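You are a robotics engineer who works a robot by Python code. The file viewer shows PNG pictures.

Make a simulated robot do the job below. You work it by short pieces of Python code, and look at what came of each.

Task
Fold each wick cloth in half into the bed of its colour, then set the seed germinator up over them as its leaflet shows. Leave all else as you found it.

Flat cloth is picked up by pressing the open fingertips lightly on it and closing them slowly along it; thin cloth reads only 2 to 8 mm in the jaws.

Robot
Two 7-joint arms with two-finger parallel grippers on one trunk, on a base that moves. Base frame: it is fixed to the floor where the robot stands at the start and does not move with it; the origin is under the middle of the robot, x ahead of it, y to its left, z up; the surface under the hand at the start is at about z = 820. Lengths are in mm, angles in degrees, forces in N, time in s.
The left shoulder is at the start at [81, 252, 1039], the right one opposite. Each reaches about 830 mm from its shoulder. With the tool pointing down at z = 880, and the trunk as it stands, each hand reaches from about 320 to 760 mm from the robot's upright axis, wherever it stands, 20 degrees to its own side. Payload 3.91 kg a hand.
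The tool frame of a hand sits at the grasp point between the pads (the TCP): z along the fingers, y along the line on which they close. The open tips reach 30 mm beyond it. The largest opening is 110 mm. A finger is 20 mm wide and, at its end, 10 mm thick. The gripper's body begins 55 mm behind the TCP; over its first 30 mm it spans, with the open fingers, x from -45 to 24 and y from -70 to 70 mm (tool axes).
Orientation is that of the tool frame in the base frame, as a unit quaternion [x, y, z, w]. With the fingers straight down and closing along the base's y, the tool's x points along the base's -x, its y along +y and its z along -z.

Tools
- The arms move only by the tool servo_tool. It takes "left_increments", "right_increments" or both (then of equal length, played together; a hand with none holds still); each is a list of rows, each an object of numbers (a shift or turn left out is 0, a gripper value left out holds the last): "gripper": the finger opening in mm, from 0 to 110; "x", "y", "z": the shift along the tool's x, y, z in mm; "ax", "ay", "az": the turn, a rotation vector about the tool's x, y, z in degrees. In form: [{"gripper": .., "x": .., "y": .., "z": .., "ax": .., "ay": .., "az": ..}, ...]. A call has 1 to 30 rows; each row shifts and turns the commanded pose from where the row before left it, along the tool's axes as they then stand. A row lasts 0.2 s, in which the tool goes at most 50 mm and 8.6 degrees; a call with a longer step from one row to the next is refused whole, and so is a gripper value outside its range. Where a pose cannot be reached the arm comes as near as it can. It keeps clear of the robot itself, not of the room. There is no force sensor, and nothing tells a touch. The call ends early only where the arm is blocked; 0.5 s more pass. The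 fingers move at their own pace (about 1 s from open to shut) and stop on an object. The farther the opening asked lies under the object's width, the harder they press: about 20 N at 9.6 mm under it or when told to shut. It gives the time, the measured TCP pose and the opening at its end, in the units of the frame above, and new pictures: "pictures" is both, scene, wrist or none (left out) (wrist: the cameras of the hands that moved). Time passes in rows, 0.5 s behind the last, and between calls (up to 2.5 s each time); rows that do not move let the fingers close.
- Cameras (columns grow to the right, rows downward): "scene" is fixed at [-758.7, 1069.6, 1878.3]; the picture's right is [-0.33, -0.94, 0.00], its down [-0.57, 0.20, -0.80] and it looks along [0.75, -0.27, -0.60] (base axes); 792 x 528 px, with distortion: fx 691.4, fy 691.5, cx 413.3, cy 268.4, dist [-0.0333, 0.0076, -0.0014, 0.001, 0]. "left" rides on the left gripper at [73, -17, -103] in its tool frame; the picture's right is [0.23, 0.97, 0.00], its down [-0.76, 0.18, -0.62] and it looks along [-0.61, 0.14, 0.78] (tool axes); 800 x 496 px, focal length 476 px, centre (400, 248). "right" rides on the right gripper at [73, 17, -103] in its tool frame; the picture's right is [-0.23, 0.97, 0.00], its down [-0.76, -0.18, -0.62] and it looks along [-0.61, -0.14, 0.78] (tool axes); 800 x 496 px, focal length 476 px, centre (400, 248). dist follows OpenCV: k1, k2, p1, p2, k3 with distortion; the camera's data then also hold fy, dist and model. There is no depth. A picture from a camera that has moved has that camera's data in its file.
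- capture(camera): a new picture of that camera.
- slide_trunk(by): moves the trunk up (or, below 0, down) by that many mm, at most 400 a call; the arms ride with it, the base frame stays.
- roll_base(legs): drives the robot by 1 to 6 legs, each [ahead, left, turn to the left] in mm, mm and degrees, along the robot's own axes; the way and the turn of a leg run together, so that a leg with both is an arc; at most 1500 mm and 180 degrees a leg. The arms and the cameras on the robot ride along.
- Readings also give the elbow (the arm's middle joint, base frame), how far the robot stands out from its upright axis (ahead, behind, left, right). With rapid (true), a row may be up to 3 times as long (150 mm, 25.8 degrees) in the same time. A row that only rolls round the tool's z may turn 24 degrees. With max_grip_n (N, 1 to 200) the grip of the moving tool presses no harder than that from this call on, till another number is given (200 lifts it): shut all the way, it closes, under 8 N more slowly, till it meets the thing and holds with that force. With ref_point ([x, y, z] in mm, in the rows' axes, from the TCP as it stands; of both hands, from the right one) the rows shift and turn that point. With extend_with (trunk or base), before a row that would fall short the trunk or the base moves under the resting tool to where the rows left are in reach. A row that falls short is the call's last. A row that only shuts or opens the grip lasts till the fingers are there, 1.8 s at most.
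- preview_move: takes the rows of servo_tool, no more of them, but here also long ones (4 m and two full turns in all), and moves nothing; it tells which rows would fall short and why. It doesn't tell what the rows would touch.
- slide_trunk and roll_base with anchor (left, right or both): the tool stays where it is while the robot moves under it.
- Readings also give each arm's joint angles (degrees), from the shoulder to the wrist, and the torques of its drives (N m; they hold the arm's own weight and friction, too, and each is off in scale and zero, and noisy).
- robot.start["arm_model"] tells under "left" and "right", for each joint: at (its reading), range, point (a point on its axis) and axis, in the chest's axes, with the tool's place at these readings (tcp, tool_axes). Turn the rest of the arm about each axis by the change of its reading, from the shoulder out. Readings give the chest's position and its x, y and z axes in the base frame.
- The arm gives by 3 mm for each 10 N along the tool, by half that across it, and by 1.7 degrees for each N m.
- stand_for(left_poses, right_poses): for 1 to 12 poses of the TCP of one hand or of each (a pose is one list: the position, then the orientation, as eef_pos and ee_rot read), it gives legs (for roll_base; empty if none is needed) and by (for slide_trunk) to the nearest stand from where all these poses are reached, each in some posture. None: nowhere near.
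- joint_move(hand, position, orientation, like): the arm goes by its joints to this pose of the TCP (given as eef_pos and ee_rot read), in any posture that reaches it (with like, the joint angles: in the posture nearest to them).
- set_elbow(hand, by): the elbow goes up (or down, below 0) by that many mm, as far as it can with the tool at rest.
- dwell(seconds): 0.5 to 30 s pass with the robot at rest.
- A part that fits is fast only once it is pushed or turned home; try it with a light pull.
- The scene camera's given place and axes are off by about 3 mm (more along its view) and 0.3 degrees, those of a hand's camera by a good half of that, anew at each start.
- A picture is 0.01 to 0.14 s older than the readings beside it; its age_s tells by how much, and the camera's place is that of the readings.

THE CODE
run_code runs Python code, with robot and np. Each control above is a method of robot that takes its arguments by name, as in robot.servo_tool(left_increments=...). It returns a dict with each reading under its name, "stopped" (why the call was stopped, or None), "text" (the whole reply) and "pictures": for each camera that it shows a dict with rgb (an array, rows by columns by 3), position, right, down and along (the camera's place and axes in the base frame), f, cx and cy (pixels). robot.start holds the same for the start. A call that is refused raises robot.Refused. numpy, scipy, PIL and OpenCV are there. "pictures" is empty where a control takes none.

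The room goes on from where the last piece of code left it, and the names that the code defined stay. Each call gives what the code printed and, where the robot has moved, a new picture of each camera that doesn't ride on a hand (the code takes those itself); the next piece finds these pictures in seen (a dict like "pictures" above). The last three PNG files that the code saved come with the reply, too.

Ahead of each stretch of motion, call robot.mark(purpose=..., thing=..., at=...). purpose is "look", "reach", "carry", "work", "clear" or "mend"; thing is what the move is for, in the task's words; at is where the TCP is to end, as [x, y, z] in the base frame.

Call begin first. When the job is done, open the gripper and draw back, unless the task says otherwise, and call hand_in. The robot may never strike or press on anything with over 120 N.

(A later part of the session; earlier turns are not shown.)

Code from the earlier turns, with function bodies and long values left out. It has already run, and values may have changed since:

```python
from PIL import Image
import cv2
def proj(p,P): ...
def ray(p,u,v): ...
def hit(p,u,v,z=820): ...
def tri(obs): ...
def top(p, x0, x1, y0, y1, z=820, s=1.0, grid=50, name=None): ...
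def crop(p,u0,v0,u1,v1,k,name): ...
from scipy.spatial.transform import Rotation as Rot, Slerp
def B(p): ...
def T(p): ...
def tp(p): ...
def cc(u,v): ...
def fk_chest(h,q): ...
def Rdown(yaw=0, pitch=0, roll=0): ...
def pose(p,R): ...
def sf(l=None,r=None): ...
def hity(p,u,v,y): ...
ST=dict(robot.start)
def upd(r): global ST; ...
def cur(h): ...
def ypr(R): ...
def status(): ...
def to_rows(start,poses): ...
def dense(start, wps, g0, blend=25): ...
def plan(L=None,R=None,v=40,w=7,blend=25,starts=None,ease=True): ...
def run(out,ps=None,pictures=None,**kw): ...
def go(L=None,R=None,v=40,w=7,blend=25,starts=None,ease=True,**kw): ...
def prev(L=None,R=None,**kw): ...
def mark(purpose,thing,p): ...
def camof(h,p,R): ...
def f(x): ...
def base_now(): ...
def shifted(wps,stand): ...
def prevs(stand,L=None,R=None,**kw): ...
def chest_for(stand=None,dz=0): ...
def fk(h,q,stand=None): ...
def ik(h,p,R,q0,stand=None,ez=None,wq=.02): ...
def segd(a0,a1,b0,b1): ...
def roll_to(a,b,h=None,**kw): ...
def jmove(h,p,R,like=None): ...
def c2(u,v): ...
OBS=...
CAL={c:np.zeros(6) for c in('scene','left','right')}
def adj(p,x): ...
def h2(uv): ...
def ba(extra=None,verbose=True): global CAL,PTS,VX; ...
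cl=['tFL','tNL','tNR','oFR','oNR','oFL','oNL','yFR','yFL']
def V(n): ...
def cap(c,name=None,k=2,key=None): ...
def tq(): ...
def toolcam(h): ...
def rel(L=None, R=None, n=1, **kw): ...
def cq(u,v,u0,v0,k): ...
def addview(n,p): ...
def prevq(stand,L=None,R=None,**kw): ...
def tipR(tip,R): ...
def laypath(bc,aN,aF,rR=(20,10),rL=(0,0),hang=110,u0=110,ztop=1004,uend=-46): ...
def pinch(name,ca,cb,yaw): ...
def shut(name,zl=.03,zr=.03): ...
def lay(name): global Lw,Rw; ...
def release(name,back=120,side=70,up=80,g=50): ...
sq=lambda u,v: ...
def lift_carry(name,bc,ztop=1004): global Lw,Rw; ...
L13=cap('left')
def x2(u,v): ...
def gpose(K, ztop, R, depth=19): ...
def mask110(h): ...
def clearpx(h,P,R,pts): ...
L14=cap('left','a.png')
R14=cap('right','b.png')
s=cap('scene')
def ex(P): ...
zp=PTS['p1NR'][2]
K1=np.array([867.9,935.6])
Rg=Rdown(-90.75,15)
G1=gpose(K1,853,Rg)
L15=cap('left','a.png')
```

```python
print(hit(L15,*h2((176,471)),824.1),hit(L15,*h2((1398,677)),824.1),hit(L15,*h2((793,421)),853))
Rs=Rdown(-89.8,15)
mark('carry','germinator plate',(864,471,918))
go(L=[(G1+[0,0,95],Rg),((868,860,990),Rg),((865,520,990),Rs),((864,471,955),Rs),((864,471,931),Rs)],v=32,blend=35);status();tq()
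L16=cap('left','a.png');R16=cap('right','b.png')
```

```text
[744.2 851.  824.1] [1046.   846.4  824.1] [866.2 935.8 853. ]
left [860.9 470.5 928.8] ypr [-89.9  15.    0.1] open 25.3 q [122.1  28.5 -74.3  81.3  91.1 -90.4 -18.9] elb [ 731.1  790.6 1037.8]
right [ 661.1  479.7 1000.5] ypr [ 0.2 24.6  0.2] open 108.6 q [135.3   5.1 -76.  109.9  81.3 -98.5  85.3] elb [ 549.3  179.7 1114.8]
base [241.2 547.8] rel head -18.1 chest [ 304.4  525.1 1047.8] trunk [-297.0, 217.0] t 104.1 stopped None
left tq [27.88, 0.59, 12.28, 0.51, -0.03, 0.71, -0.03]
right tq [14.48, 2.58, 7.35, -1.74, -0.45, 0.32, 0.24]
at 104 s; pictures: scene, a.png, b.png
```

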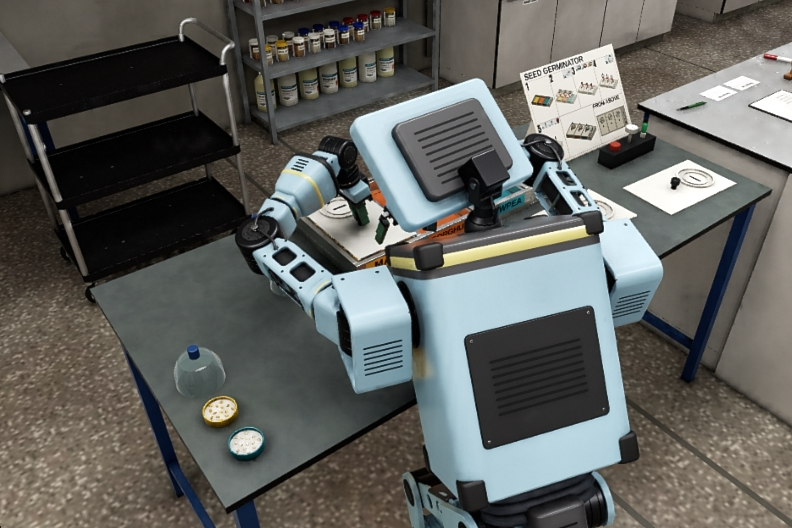

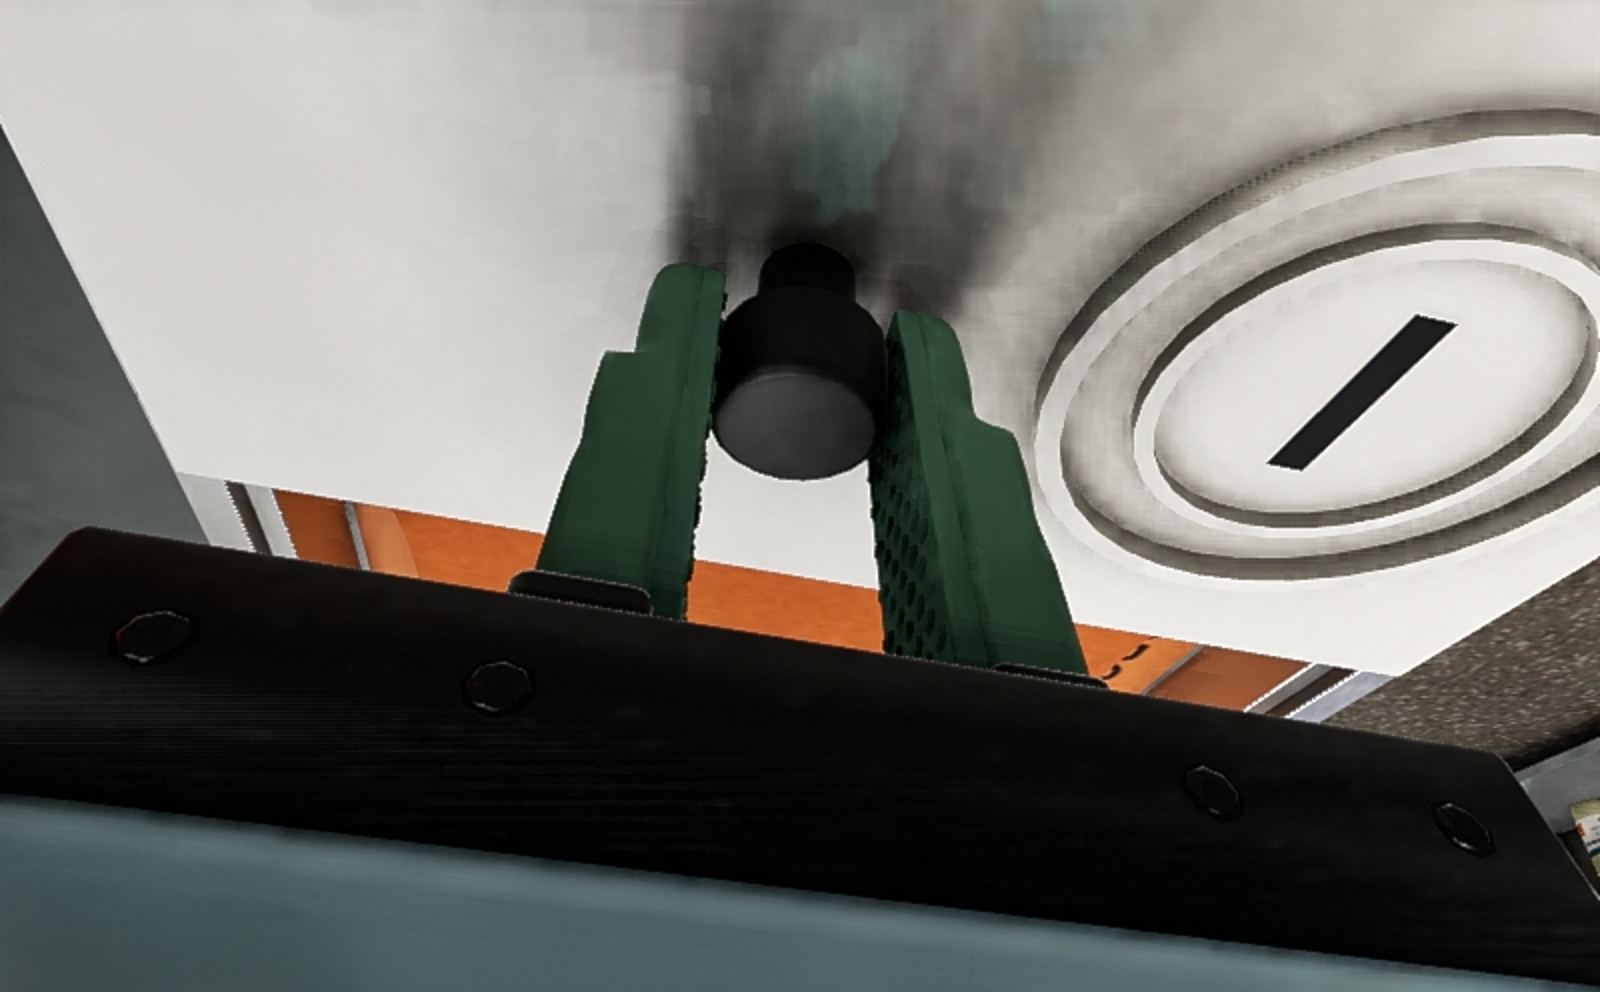

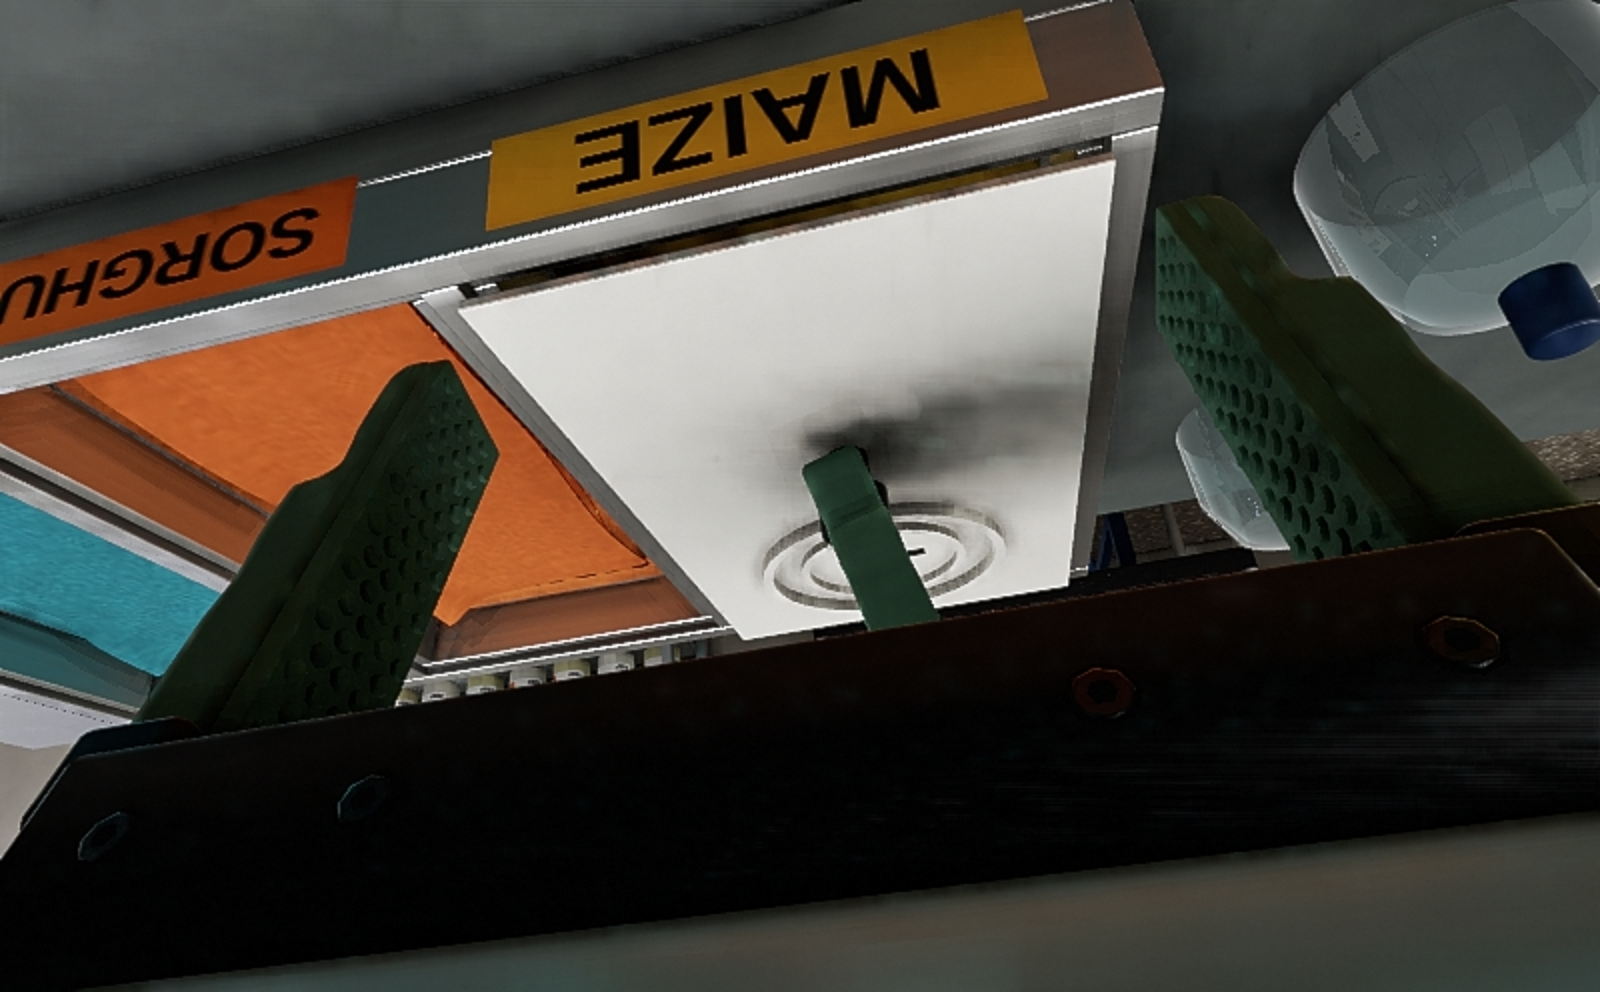

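```python
def edgefit(p,P0,P1,z,w=3,n=40,sign=0,ch=None,t0=.03,t1=.97):
    # finds the strongest brightness step across the line P0-P1 (on plane z); gives points on it
    P0=np.array(P0,float);P1=np.array(P1,float);d=(P1-P0)/np.linalg.norm(P1-P0);nrm=np.array([-d[1],d[0]])
    g=p['rgb'].astype(np.float32);g=g.mean(2) if ch is None else g[...,ch].copy()
    s=np.arange(-w,w+.01,.1);out=[]
    for t in np.linspace(t0,t1,n):
        c=P0+(P1-P0)*t;prof=0
        for k in(-1,0,1):
            Q=c+d*k+s[:,None]*nrm;uv=proj(p,np.c_[Q,np.full(len(s),z)]).astype(np.float32)
            prof=prof+cv2.remap(g,uv[None,:,0],uv[None,:,1],cv2.INTER_CUBIC)[0]/3
        gr=np.gradient(cv2.GaussianBlur(prof[None],(0,0),2)[0]);gr=np.abs(gr) if sign==0 else gr*sign
        i=int(np.argmax(gr));out.append(np.r_[c+s[i]*nrm,gr[i]*10])
    return np.array(out)
zt=824.1+928.8-863.2
print('L plate',hit(L16,*h2((176,472)),zt),hit(L16,*h2((1398,677)),zt))
print('L rims near outer/inner',hit(L16,*h2((207,540)),880.3),hit(L16,*h2((240,518)),880.3),'far inner/outer',hit(L16,*h2((1320,695)),880.3),hit(L16,*h2((1355,700)),880.3))
RC=[(459,310),(1114,161),(745,640),(1068,584)]
for z in(zt-1,zt,zt+1):
    c=[hit(R16,*h2(uv),z)[:2] for uv in RC];print(z,c,np.linalg.norm(c[0]-c[1]),np.linalg.norm(c[2]-c[3]))
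print(tri([(R16,*h2(RC[0])),(L16,*h2((176,472)))]),tri([(R16,*h2(RC[2])),(L16,*h2((1398,677)))]))
a=top(R16,720,800,355,580,z=880.3,s=7,grid=5);b=top(R16,720,800,355,580,z=zt,s=7,grid=5)
Image.fromarray(np.vstack([a,b])).save('a.png')
a=top(L16,715,765,320,400,z=880.3,s=10,grid=5);b=top(L16,1020,1070,320,400,z=880.3,s=10,grid=5)
Image.fromarray(np.vstack([b,a])).save('b.png')
```

```text
L plate [736.4 375.  889.7] [1042.6  375.4  889.7]
L rims near outer/inner [727.6 329.6 880.3] [739.  343.6 880.3] far inner/outer [1045.6  343.3  880.3] [1057.1  343.7  880.3]
888.7 [array([742.9, 376.2]), array([741.1, 554.3]), array([1050.1,  377.7]), array([1043.6,  556.2])] 178.12002003994064 178.63469708848402
889.7 [array([741.9, 376.8]), array([740.1, 553.9]), array([1047.2,  378.3]), array([1040.8,  555.9])] 177.10472779026205 177.61647115612138
890.7 [array([740.8, 377.5]), array([739. , 553.6]), array([1044.4,  379. ]), array([1038. ,  555.5])] 176.0894355405836 176.59824522375888
(array([738.7, 378.9, 892.4]), [0.20990706483833377, 0.2099070648384265]) (array([1037. ,  380.8,  893.2]), [0.0913785103726904, 0.09137851037238513])
at 104 s; pictures: a.png, b.png
```

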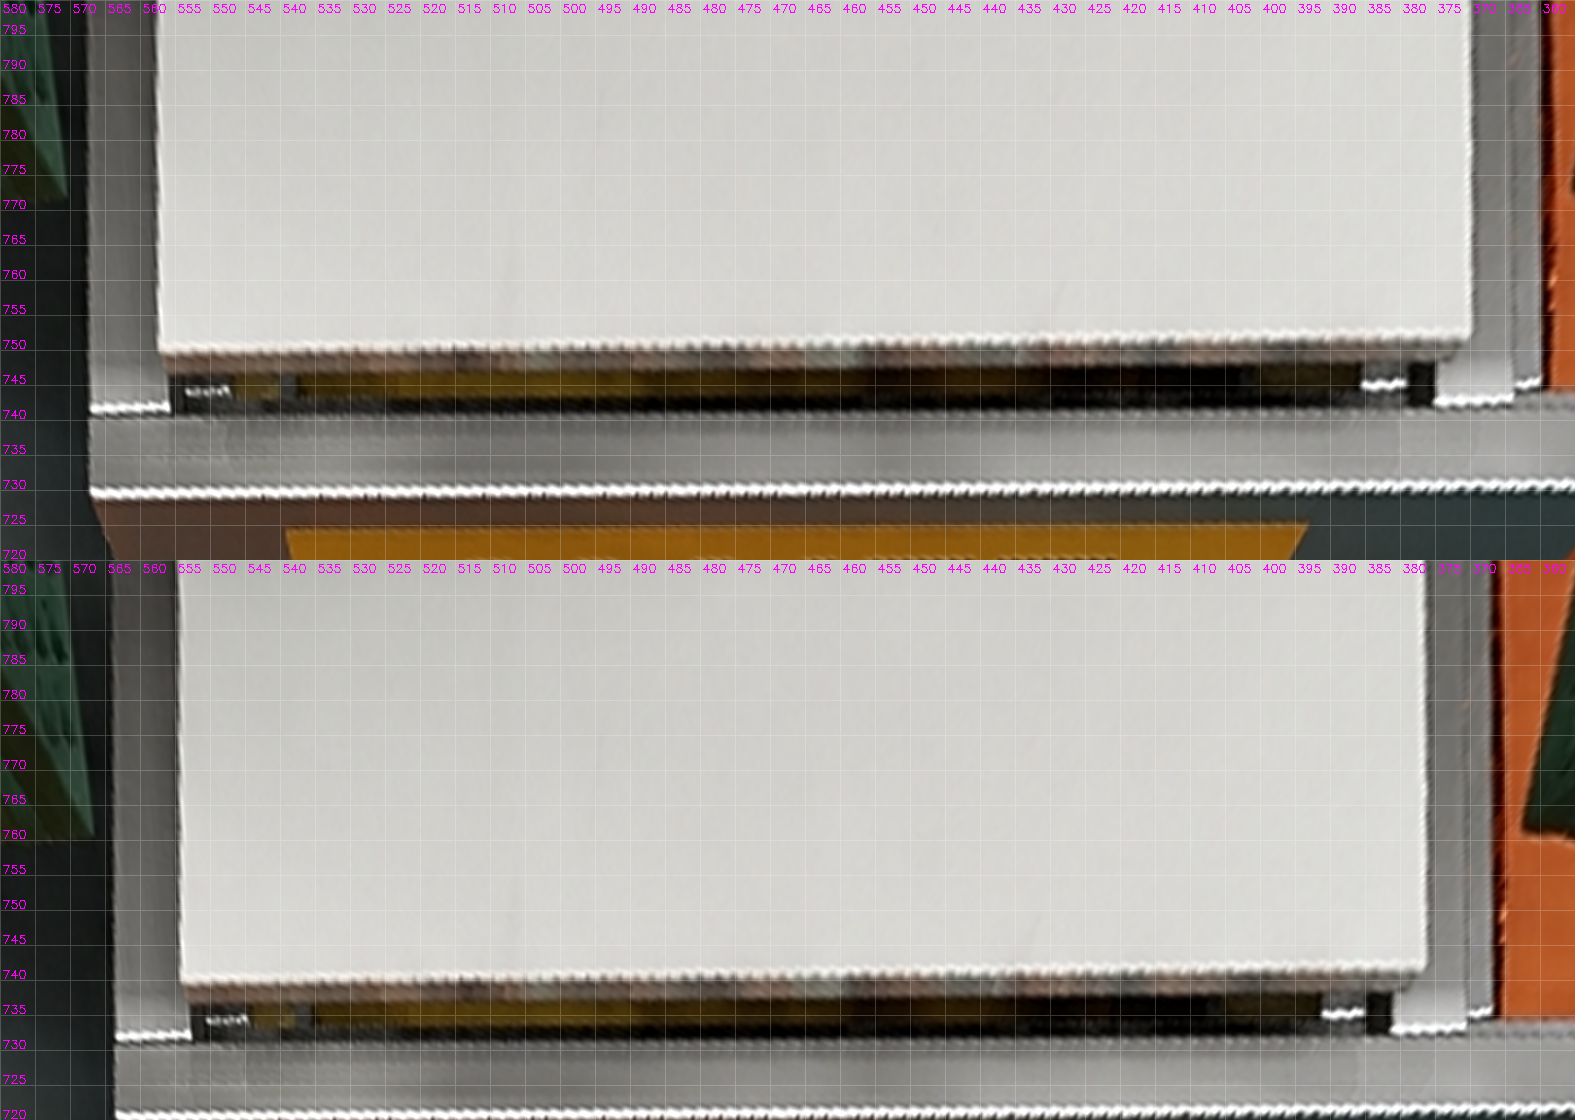

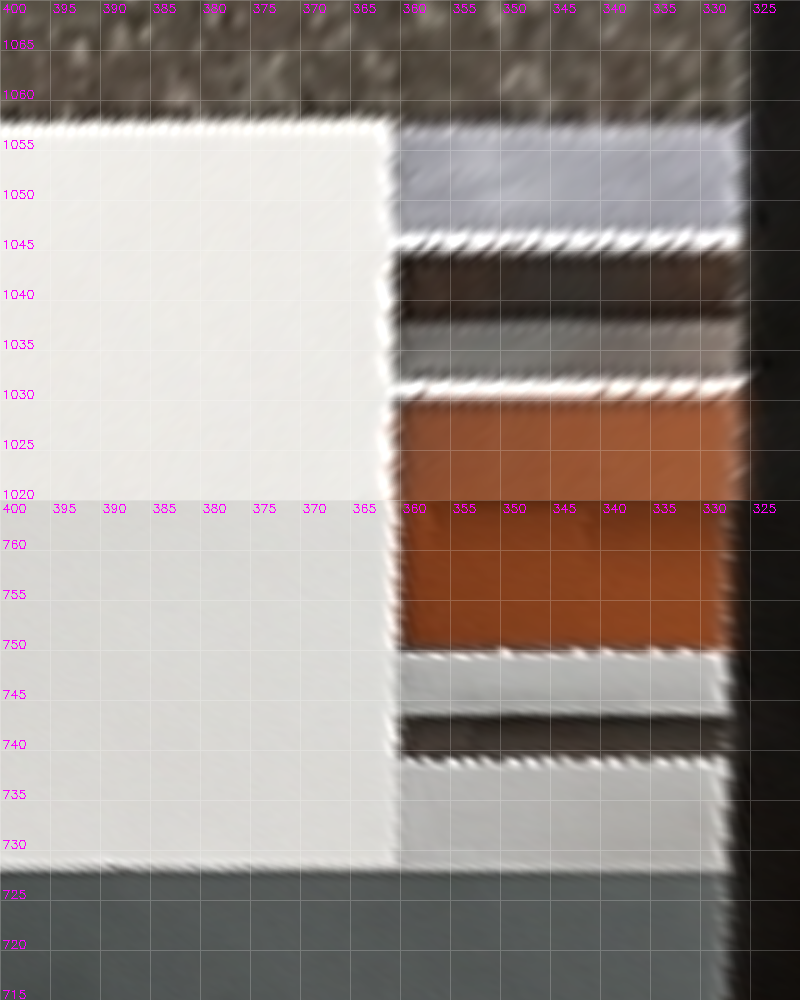

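```python
def relw(h,wps,v=10,ease=False,blend=3,**kw):
    # waypoints: (shift in table axes, turn about the vertical in degrees[, grip]) from the present pose
    p,R=cur(h);W=[(p+np.array(w[0],float),Rot.from_euler('z',w[1],degrees=True).as_matrix()@R)+tuple(w[2:]) for w in wps]
    return go(**{'L' if h=='left' else 'R':W},v=v,ease=ease,blend=blend,**kw)
relw('left',[((4,-.4,-4),-.15),((4,-.4,-13.3),-.15)],v=3.5,blend=1)
status();tq()
L17=cap('left','a.png');R17=cap('right','b.png')
```

```text
left [863.7 469.5 918. ] ypr [-89.9  15.    0.1] open 25.3 q [122.3  28.6 -76.3  80.5  91.6 -88.5 -19.8] elb [ 733.4  787.4 1035.3]
right [ 661.   479.6 1000.6] ypr [ 0.2 24.6  0.2] open 108.6 q [135.4   5.1 -75.8 109.8  81.4 -98.6  85.2] elb [ 552.   177.9 1113.4]
base [241.3 547.7] rel head -18.1 chest [ 304.3  525.6 1048.4] trunk [-297.0, 217.0] t 105.3 stopped None
left tq [24.82, 0.01, 10.62, 0.32, -0.14, 0.54, -0.04]
right tq [14.69, 1.56, 7.25, -1.73, -0.5, 0.32, 0.25]
at 105 s; pictures: scene, a.png, b.png
```

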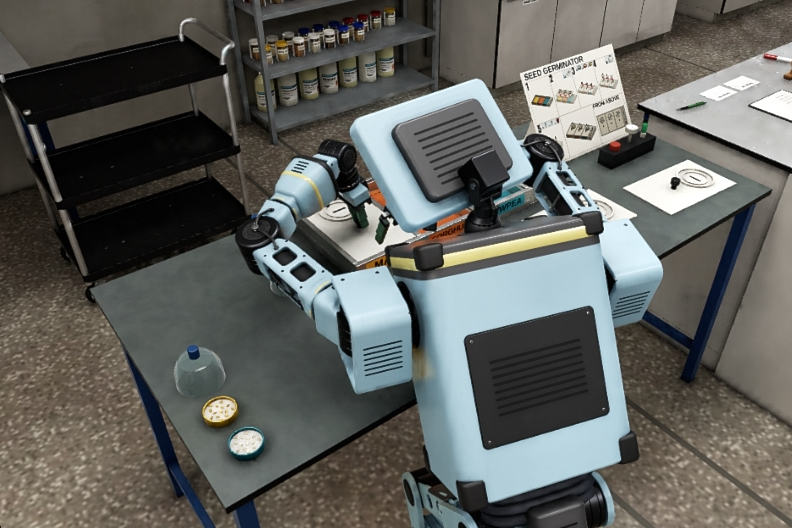

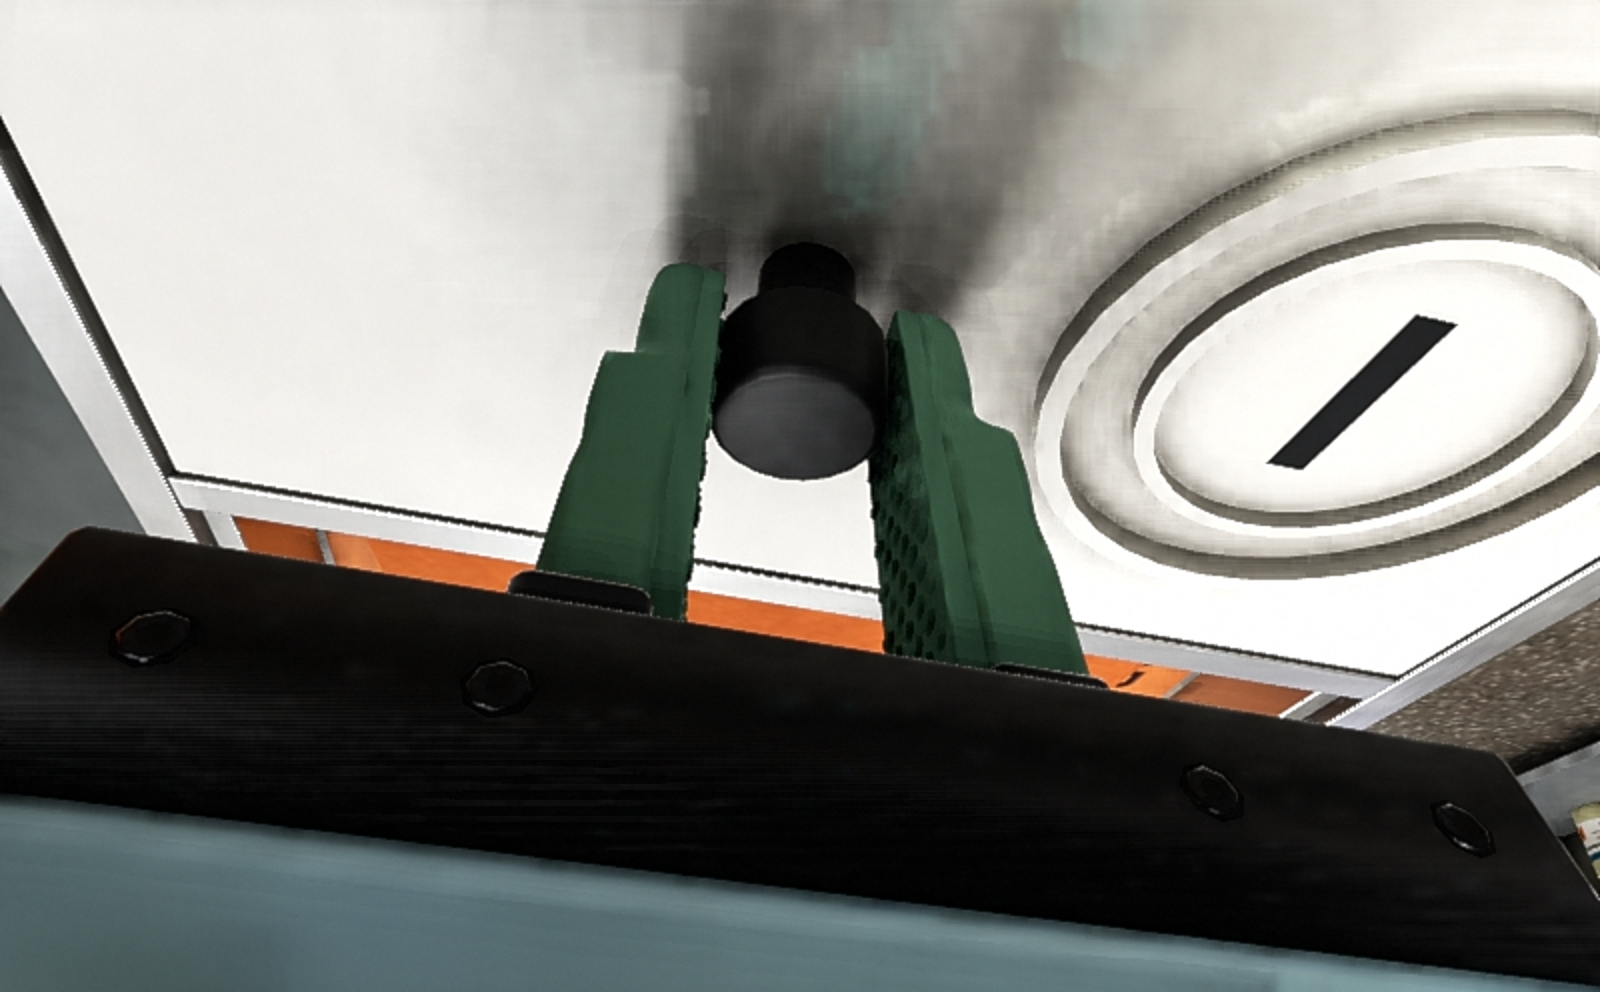

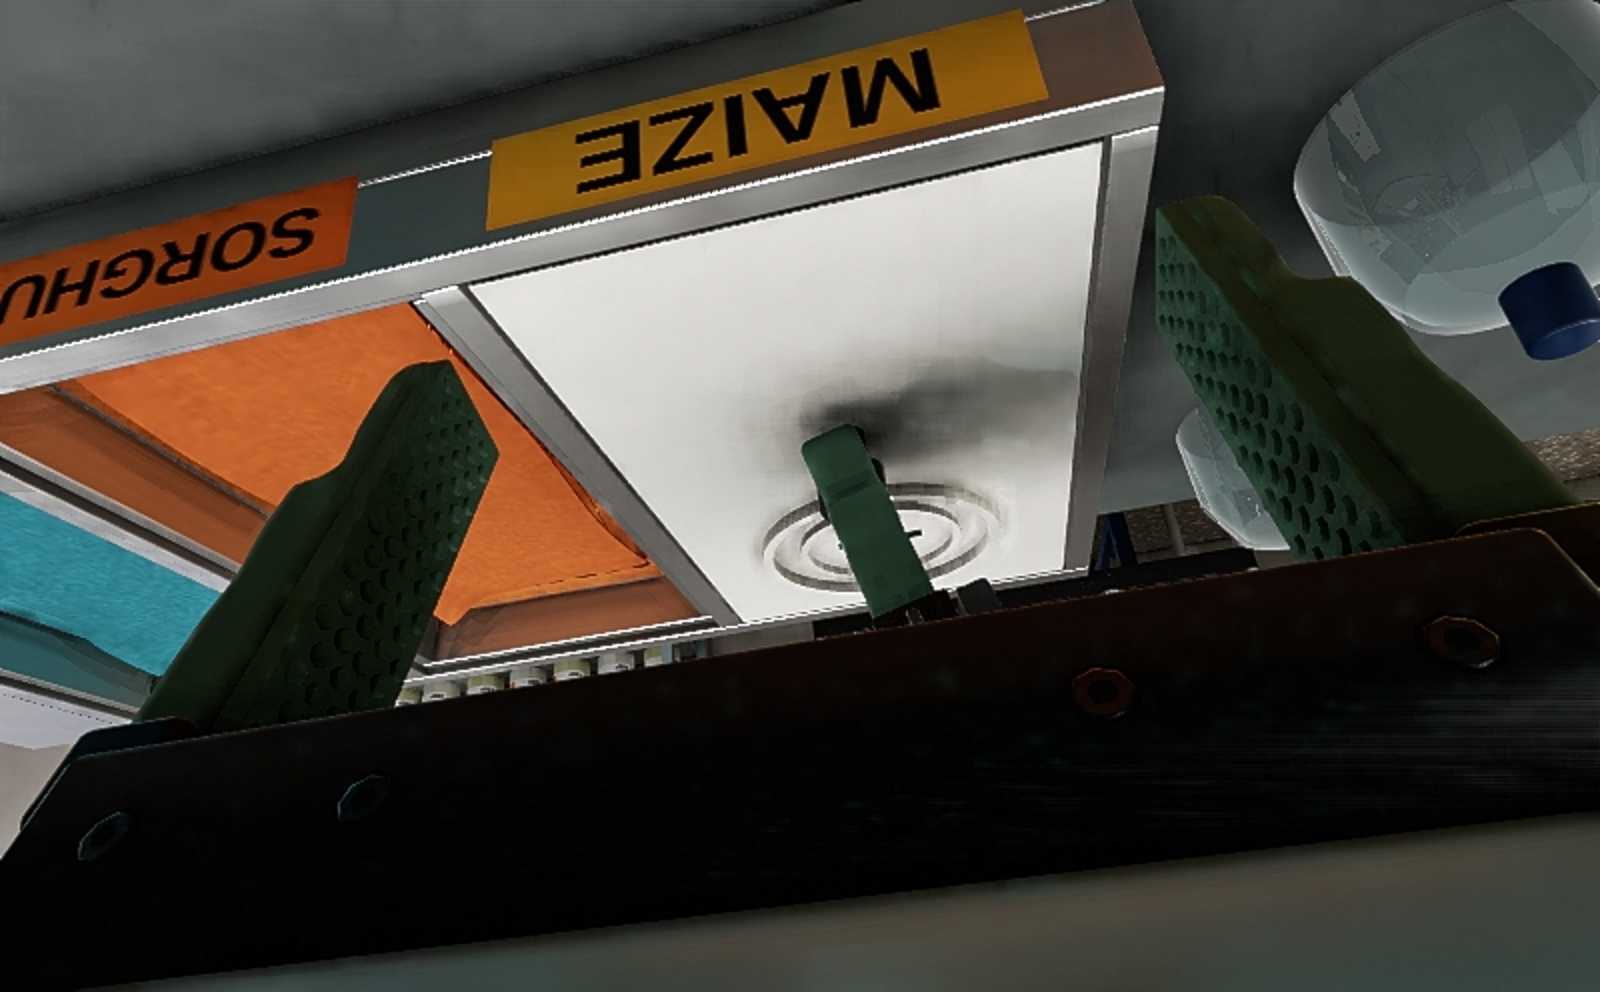

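```python
S4=V('S4');S=V('S0')
top(S4,380,700,-640,20,z=853.3,s=2.4,grid=20,name='a.png')
a=top(S,400,620,940,1080,z=839,s=4,grid=10);b=top(S4,360,580,-110,30,z=839,s=4,grid=10);c=top(V('R11'),400,620,940,1080,z=839,s=4,grid=10)
Image.fromarray(np.hstack([a,b,c])).save('b.png')
K2=np.array([604.8,-44.4]);K3=np.array([541.,-425.])
Rq=Rdown(0,15);Rq3=Rdown(-2.3,15);Rs=Rdown(90.2,15)
for st in[(285,420,0),(285,400,0)]:
    G2=gpose(K2,853.3,Rq);G3=gpose(K3,853.3,Rq3)
    W=[(G2+[0,0,60],Rq),(G2,Rq),(G2+[0,0,90],Rq),((864.5,270,960),Rs),((864.5,270,918),Rs),((864.5,270,970),Rs),(G3+[0,0,90],Rq3),(G3,Rq3),(G3+[0,0,95],Rq3),((865.5,79,960),Rs),((865.5,79,918),Rs),((865.5,79,970),Rs),((432,-45,950),Rdown(80,25)),((432,-45,858),Rdown(80,25)),((432,-45,960),Rdown(80,25)),((955,275,960),Rdown(10,25)),((955,275,915),Rdown(10,25))]
    q=ST['right_joint angles']
    for p,R in W:
        q,e,P=ik('right',np.array(p,float),R,q,st,1090,wq=.1);print(np.round(p),q.round(),round(e,1),P[3].round())
    print()
```

```text
[600. -44. 923.] [114. 113. -68. 137.  96. -83.  25.] 0.0 [ 263. -148. 1066.]
[600. -44. 863.] [103. 114. -73. 138.  87. -69.  26.] 0.0 [ 262. -145. 1085.]
[600. -44. 953.] [106. 114. -56. 135. 102. -84.  25.] 0.0 [ 263. -145. 1088.]
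[864. 270. 960.] [130.  34. -82.  84. 104. -91. -38.] 0.0 [ 653.    7. 1075.]
[864. 270. 918.] [133.  35. -93.  86. 107. -81. -40.] 0.0 [ 649.    1. 1083.]
[864. 270. 970.] [134.  34. -86.  84. 107. -89. -39.] 0.0 [ 650.    7. 1094.]
[ 536. -425.  953.] [118.  99. -61.  46.  86. -98. -50.] 0.0 [ 341. -163. 1055.]
[ 536. -425.  863.] [101. 103. -77.  50. 112. -77. -52.] 0.0 [ 324. -161. 1062.]
[ 536. -425.  958.] [ 88. 102. -46.  45. 101. -92. -51.] 0.0 [ 335. -160. 1084.]
[866.  79. 960.] [128.  53. -79.  79. 104. -98. -61.] 0.0 [ 588.  -77. 1062.]
[866.  79. 918.] [134.  54. -95.  81. 109. -87. -63.] 0.0 [ 579.  -83. 1076.]
[866.  79. 970.] [138.  53. -92.  79. 110. -94. -62.] 0.0 [ 583.  -77. 1092.]
[432 -45 950] [117. 142. -71. 133. 129. -96. -84.] 0.0 [ 120.  -57. 1075.]
[432 -45 858] [112. 143. -89. 136. 117. -79. -92.] 0.0 [ 122.  -56. 1087.]
[432 -45 960] [114. 143. -68. 133. 132. -95. -86.] 0.0 [ 120.  -53. 1092.]
[955 275 960] [132.  28. -87.  80.  79. -80.  43.] 0.0 [ 667.   38. 1084.]
[955 275 915] [133.  29. -96.  82.  81. -72.  46.] 0.0 [ 666.   35. 1084.]

[600. -44. 923.] [114. 111. -67. 140.  96. -84.  30.] 0.0 [ 273. -171. 1064.]
[600. -44. 863.] [102. 113. -72. 141.  86. -70.  31.] 0.0 [ 271. -168. 1084.]
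[600. -44. 953.] [105. 112. -54. 138. 102. -84.  29.] 0.0 [ 272. -168. 1088.]
[864. 270. 960.] [130.  32. -81.  84. 103. -91. -36.] 0.0 [ 660.   -0. 1075.]
[864. 270. 918.] [133.  33. -93.  86. 106. -81. -38.] 0.0 [ 656.   -6. 1083.]
[864. 270. 970.] [134.  32. -86.  83. 107. -89. -37.] 0.0 [ 657.    0. 1094.]
[ 536. -425.  953.] [111. 104. -63.  56.  95. -94. -44.] 0.0 [ 312. -180. 1063.]
[ 536. -425.  863.] [ 99. 107. -78.  59. 113. -74. -47.] 0.0 [ 302. -177. 1073.]
[ 536. -425.  958.] [ 93. 107. -55.  55. 105. -89. -45.] 0.0 [ 309. -176. 1090.]
[866.  79. 960.] [130.  51. -81.  81. 105. -96. -58.] 0.0 [ 592.  -92. 1068.]
[866.  79. 918.] [135.  53. -96.  83. 109. -86. -60.] 0.0 [ 585.  -97. 1078.]
[866.  79. 970.] [137.  51. -91.  80. 110. -93. -59.] 0.0 [ 588.  -92. 1093.]
[432 -45 950] [117. 143. -70. 137. 130. -94. -82.] 0.0 [ 117.  -73. 1075.]
[432 -45 858] [112. 143. -89. 139. 117. -78. -89.] 0.0 [ 119.  -73. 1087.]
[432 -45 960] [114. 144. -67. 136. 133. -93. -83.] 0.0 [ 117.  -69. 1092.]
[955 275 960] [132.  26. -87.  79.  79. -80.  44.] 0.0 [ 673.   33. 1085.]
[955 275 915] [133.  26. -96.  81.  80. -72.  47.] 0.0 [ 672.   29. 1085.]
at 105 s; pictures: a.png, b.png
```

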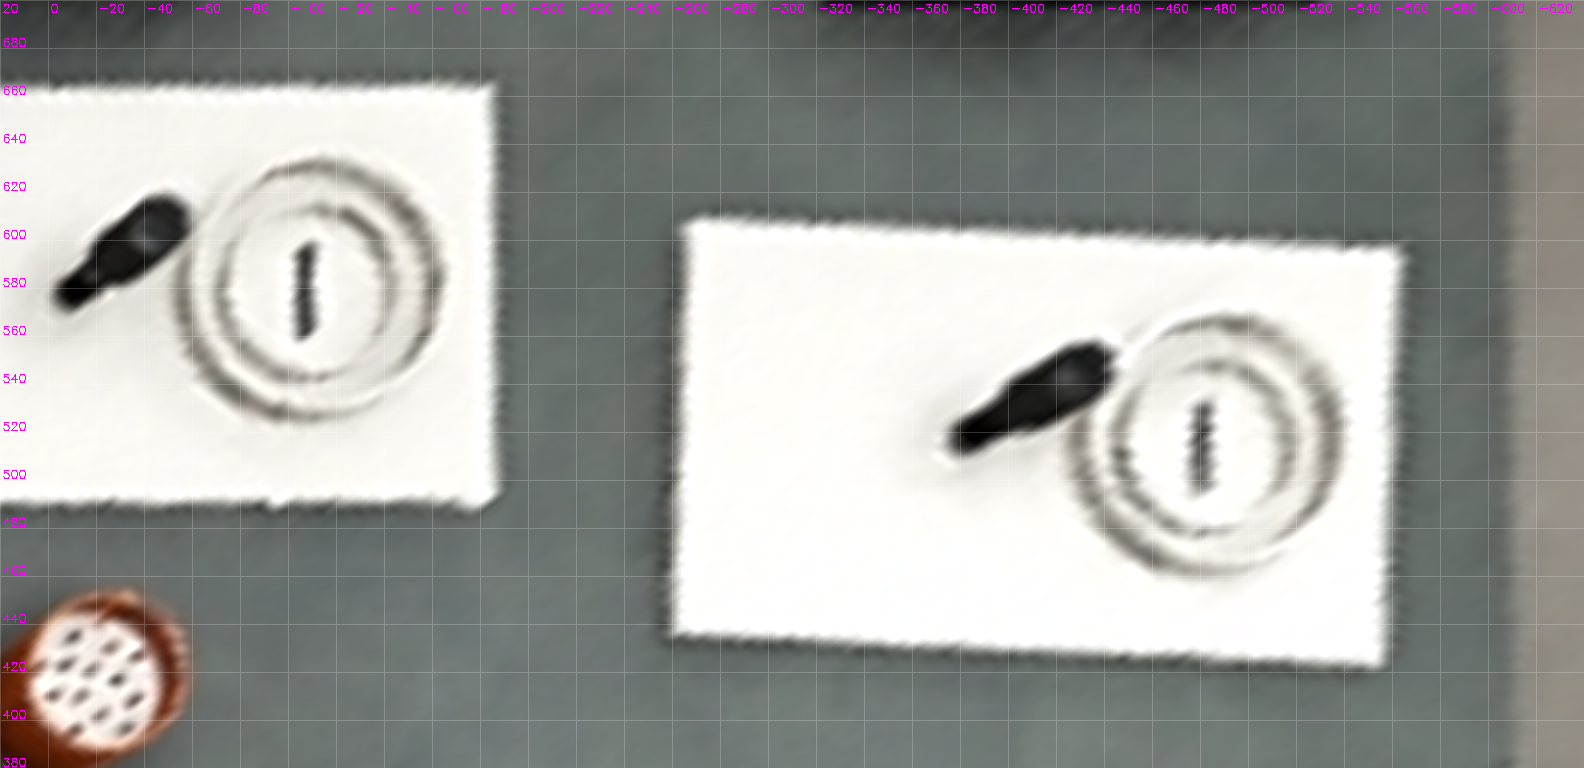

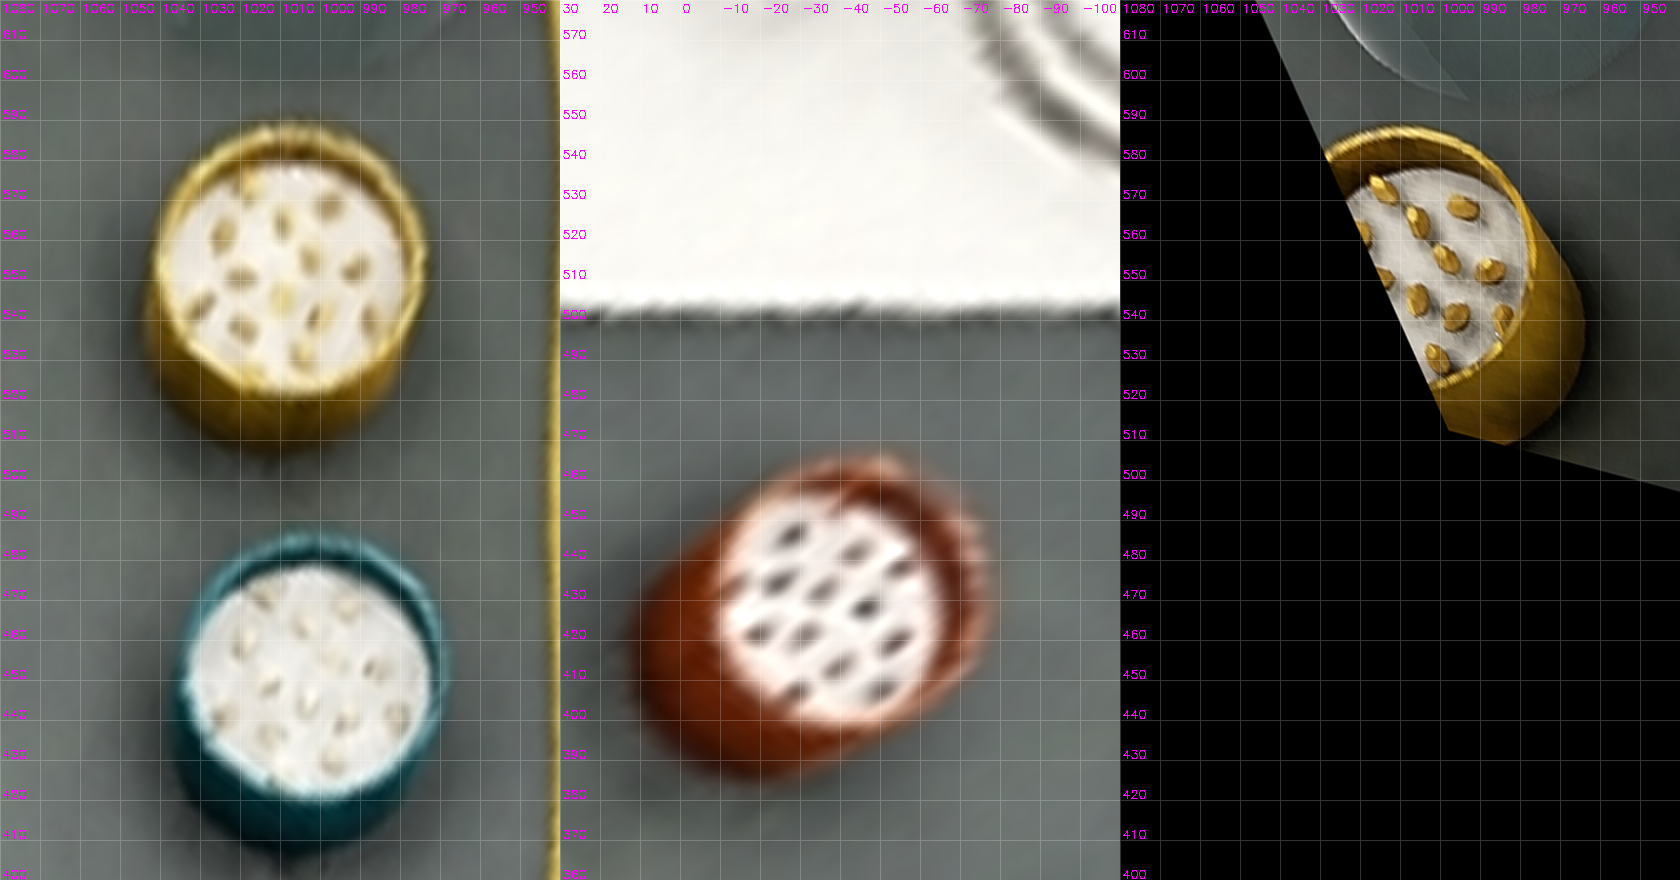

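```python
def prevw(stand,h,W):
    # long rows, one per waypoint
    Ws=shifted(W,stand);t=robot.preview_move(**{h+'_increments':to_rows(cur(h),Ws)})['text']
    return t
K3=np.array([542.,-428.])
G2=gpose(K2,853.3,Rq);G3=gpose(K3,853.3,Rq3)
for st in[(285,420,0)]:
    W=[((690,130,960),Rdown(0,18)),(G2+[0,0,60],Rq),(G2,Rq),(G2+[0,0,90],Rq),((864.5,270,960),Rs),((864.5,270,918),Rs),((864.5,270,970),Rs),(G3+[0,0,90],Rq3),(G3,Rq3),(G3+[0,0,95],Rq3),((865.5,79,960),Rs),((865.5,79,918),Rs),((865.5,79,970),Rs)]
    print(prevw(st,'right',W))
    for yw in(80,100,120):
        Rd=Rdown(yw,25);c=np.array([431.5,-43,0])-Rd[:,2]*[20,20,0]
        W2=[W[0],W[-1],((600,-90,960),Rdown(yw,22)),(c+[0,0,920],Rd),(c+[0,0,856],Rd),(c+[0,0,930],Rd),((700,-30,965),Rdown(60,25)),((955,275,960),Rdown(15,25)),((955,275,915),Rdown(15,25))]
        print(yw,prevw(st,'right',W2))
    for yw in(0,40,-40,-80):
        Rd=Rdown(yw,25);c=np.array([555,1008,0])-Rd[:,2]*[20,20,0];c2_=np.array([453.5,1001.5,0])-Rd[:,2]*[20,20,0]
        W=[(c+[0,0,1000],Rd),(c+[0,0,856],Rd),(c+[0,0,970],Rd),((955,470,970),Rdown(-15,25)),((955,470,915),Rdown(-15,25)),((955,470,970),Rdown(-15,25)),(c2_+[0,0,970],Rd),(c2_+[0,0,856],Rd),(c2_+[0,0,970],Rd)]
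        print('left',yw,prevw(st,'left',W))
```

```text
every row is in reach
80 every row is in reach
100 every row is in reach
120 every row is in reach
left 0 left hand would fall short: row 8 (row 8: joint 1, 2, 6 at its end (1 is at the shoulder); short by 39.0 mm and 0.0 degrees; another posture of the arm reaches the last pose; with extend_with the robot looks for a place from which the rows are in reach)
left 40 left hand would fall short: row 7, 8, 9 (row 7: joint 4 at its end (1 is at the shoulder); short by 313.0 mm and 24.0 degrees; another posture of the arm reaches the last pose; with extend_with the robot looks for a place from which the rows are in reach)
left -40 every row is in reach
left -80 every row is in reach
at 105 s; pictures: scene
```

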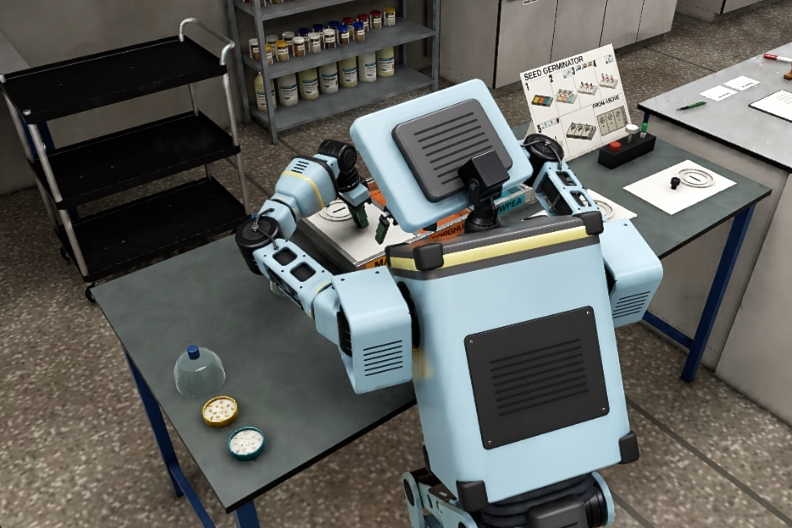

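```python
STA=(285,420,0)
RdL=Rdown(-40,25);YH=np.array([555,1008,990.])-RdL[:,2]*[20,20,0]
pl,Rl=cur('left');park=shifted([(YH,RdL)],STA)[0]
mark('clear','germinator plate',park[0])
run(dict(left_increments=[dict(gripper=42.)]))
go(L=[(pl+[0,10,70],Rl,42),(park[0],park[1],86)],v=42,blend=35)
SC5=cap('scene');L18=cap('left')
mark('reach','germinator plate',G2)
roll_to(*STA);status()
R18=cap('right');L19=cap('left','b.png')
W=[((690,130,965),Rdown(0,18),60),(G2+[0,0,55],Rq,55)]
t=prevq((*base_now()[0],base_now()[1]),R=W,v=42);print(t);assert 'every row' in t
go(R=W,v=42,blend=60);status()
R19=cap('right','a.png');crop(SC5,280,150,440,290,8,'c.png')
```

```text
left [ 545.1 1015.1  993.3] ypr [-39.4  24.9   0. ] open 86.1 q [126.  121.  -68.  106.3 116.  -97.2 -48.1] elb [ 217.3  970.5 1038.8]
right [705.5 489.  999.5] ypr [18.6 24.6  0.1] open 108.6 q [135.5   5.  -75.7 109.8  81.5 -98.7  85.2] elb [ 695.5  165.8 1112.6]
base [289.  416.5] rel head 0.3 chest [ 351.5  418.5 1046.5] trunk [-296.0, 218.0] t 112.0 stopped None
15 rows: every row is in reach
left [ 545.5 1013.6  993.4] ypr [-39.4  24.9   0. ] open 86.1 q [126.  121.  -68.  106.3 116.  -97.2 -48.1] elb [ 218.9  971.  1040.5]
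right [597.1 -45.8 918.7] ypr [ 0.1 15.2  0.2] open 55.0 q [125.6 113.5 -76.3 138.4  94.6 -86.9  25.7] elb [ 267.5 -152.2 1041.3]
base [289.2 416.1] rel head 0.3 chest [ 351.3  416.6 1046.7] trunk [-296.0, 218.0] t 115.6 stopped None
at 116 s; pictures: scene, b.png, a.png, c.png
```

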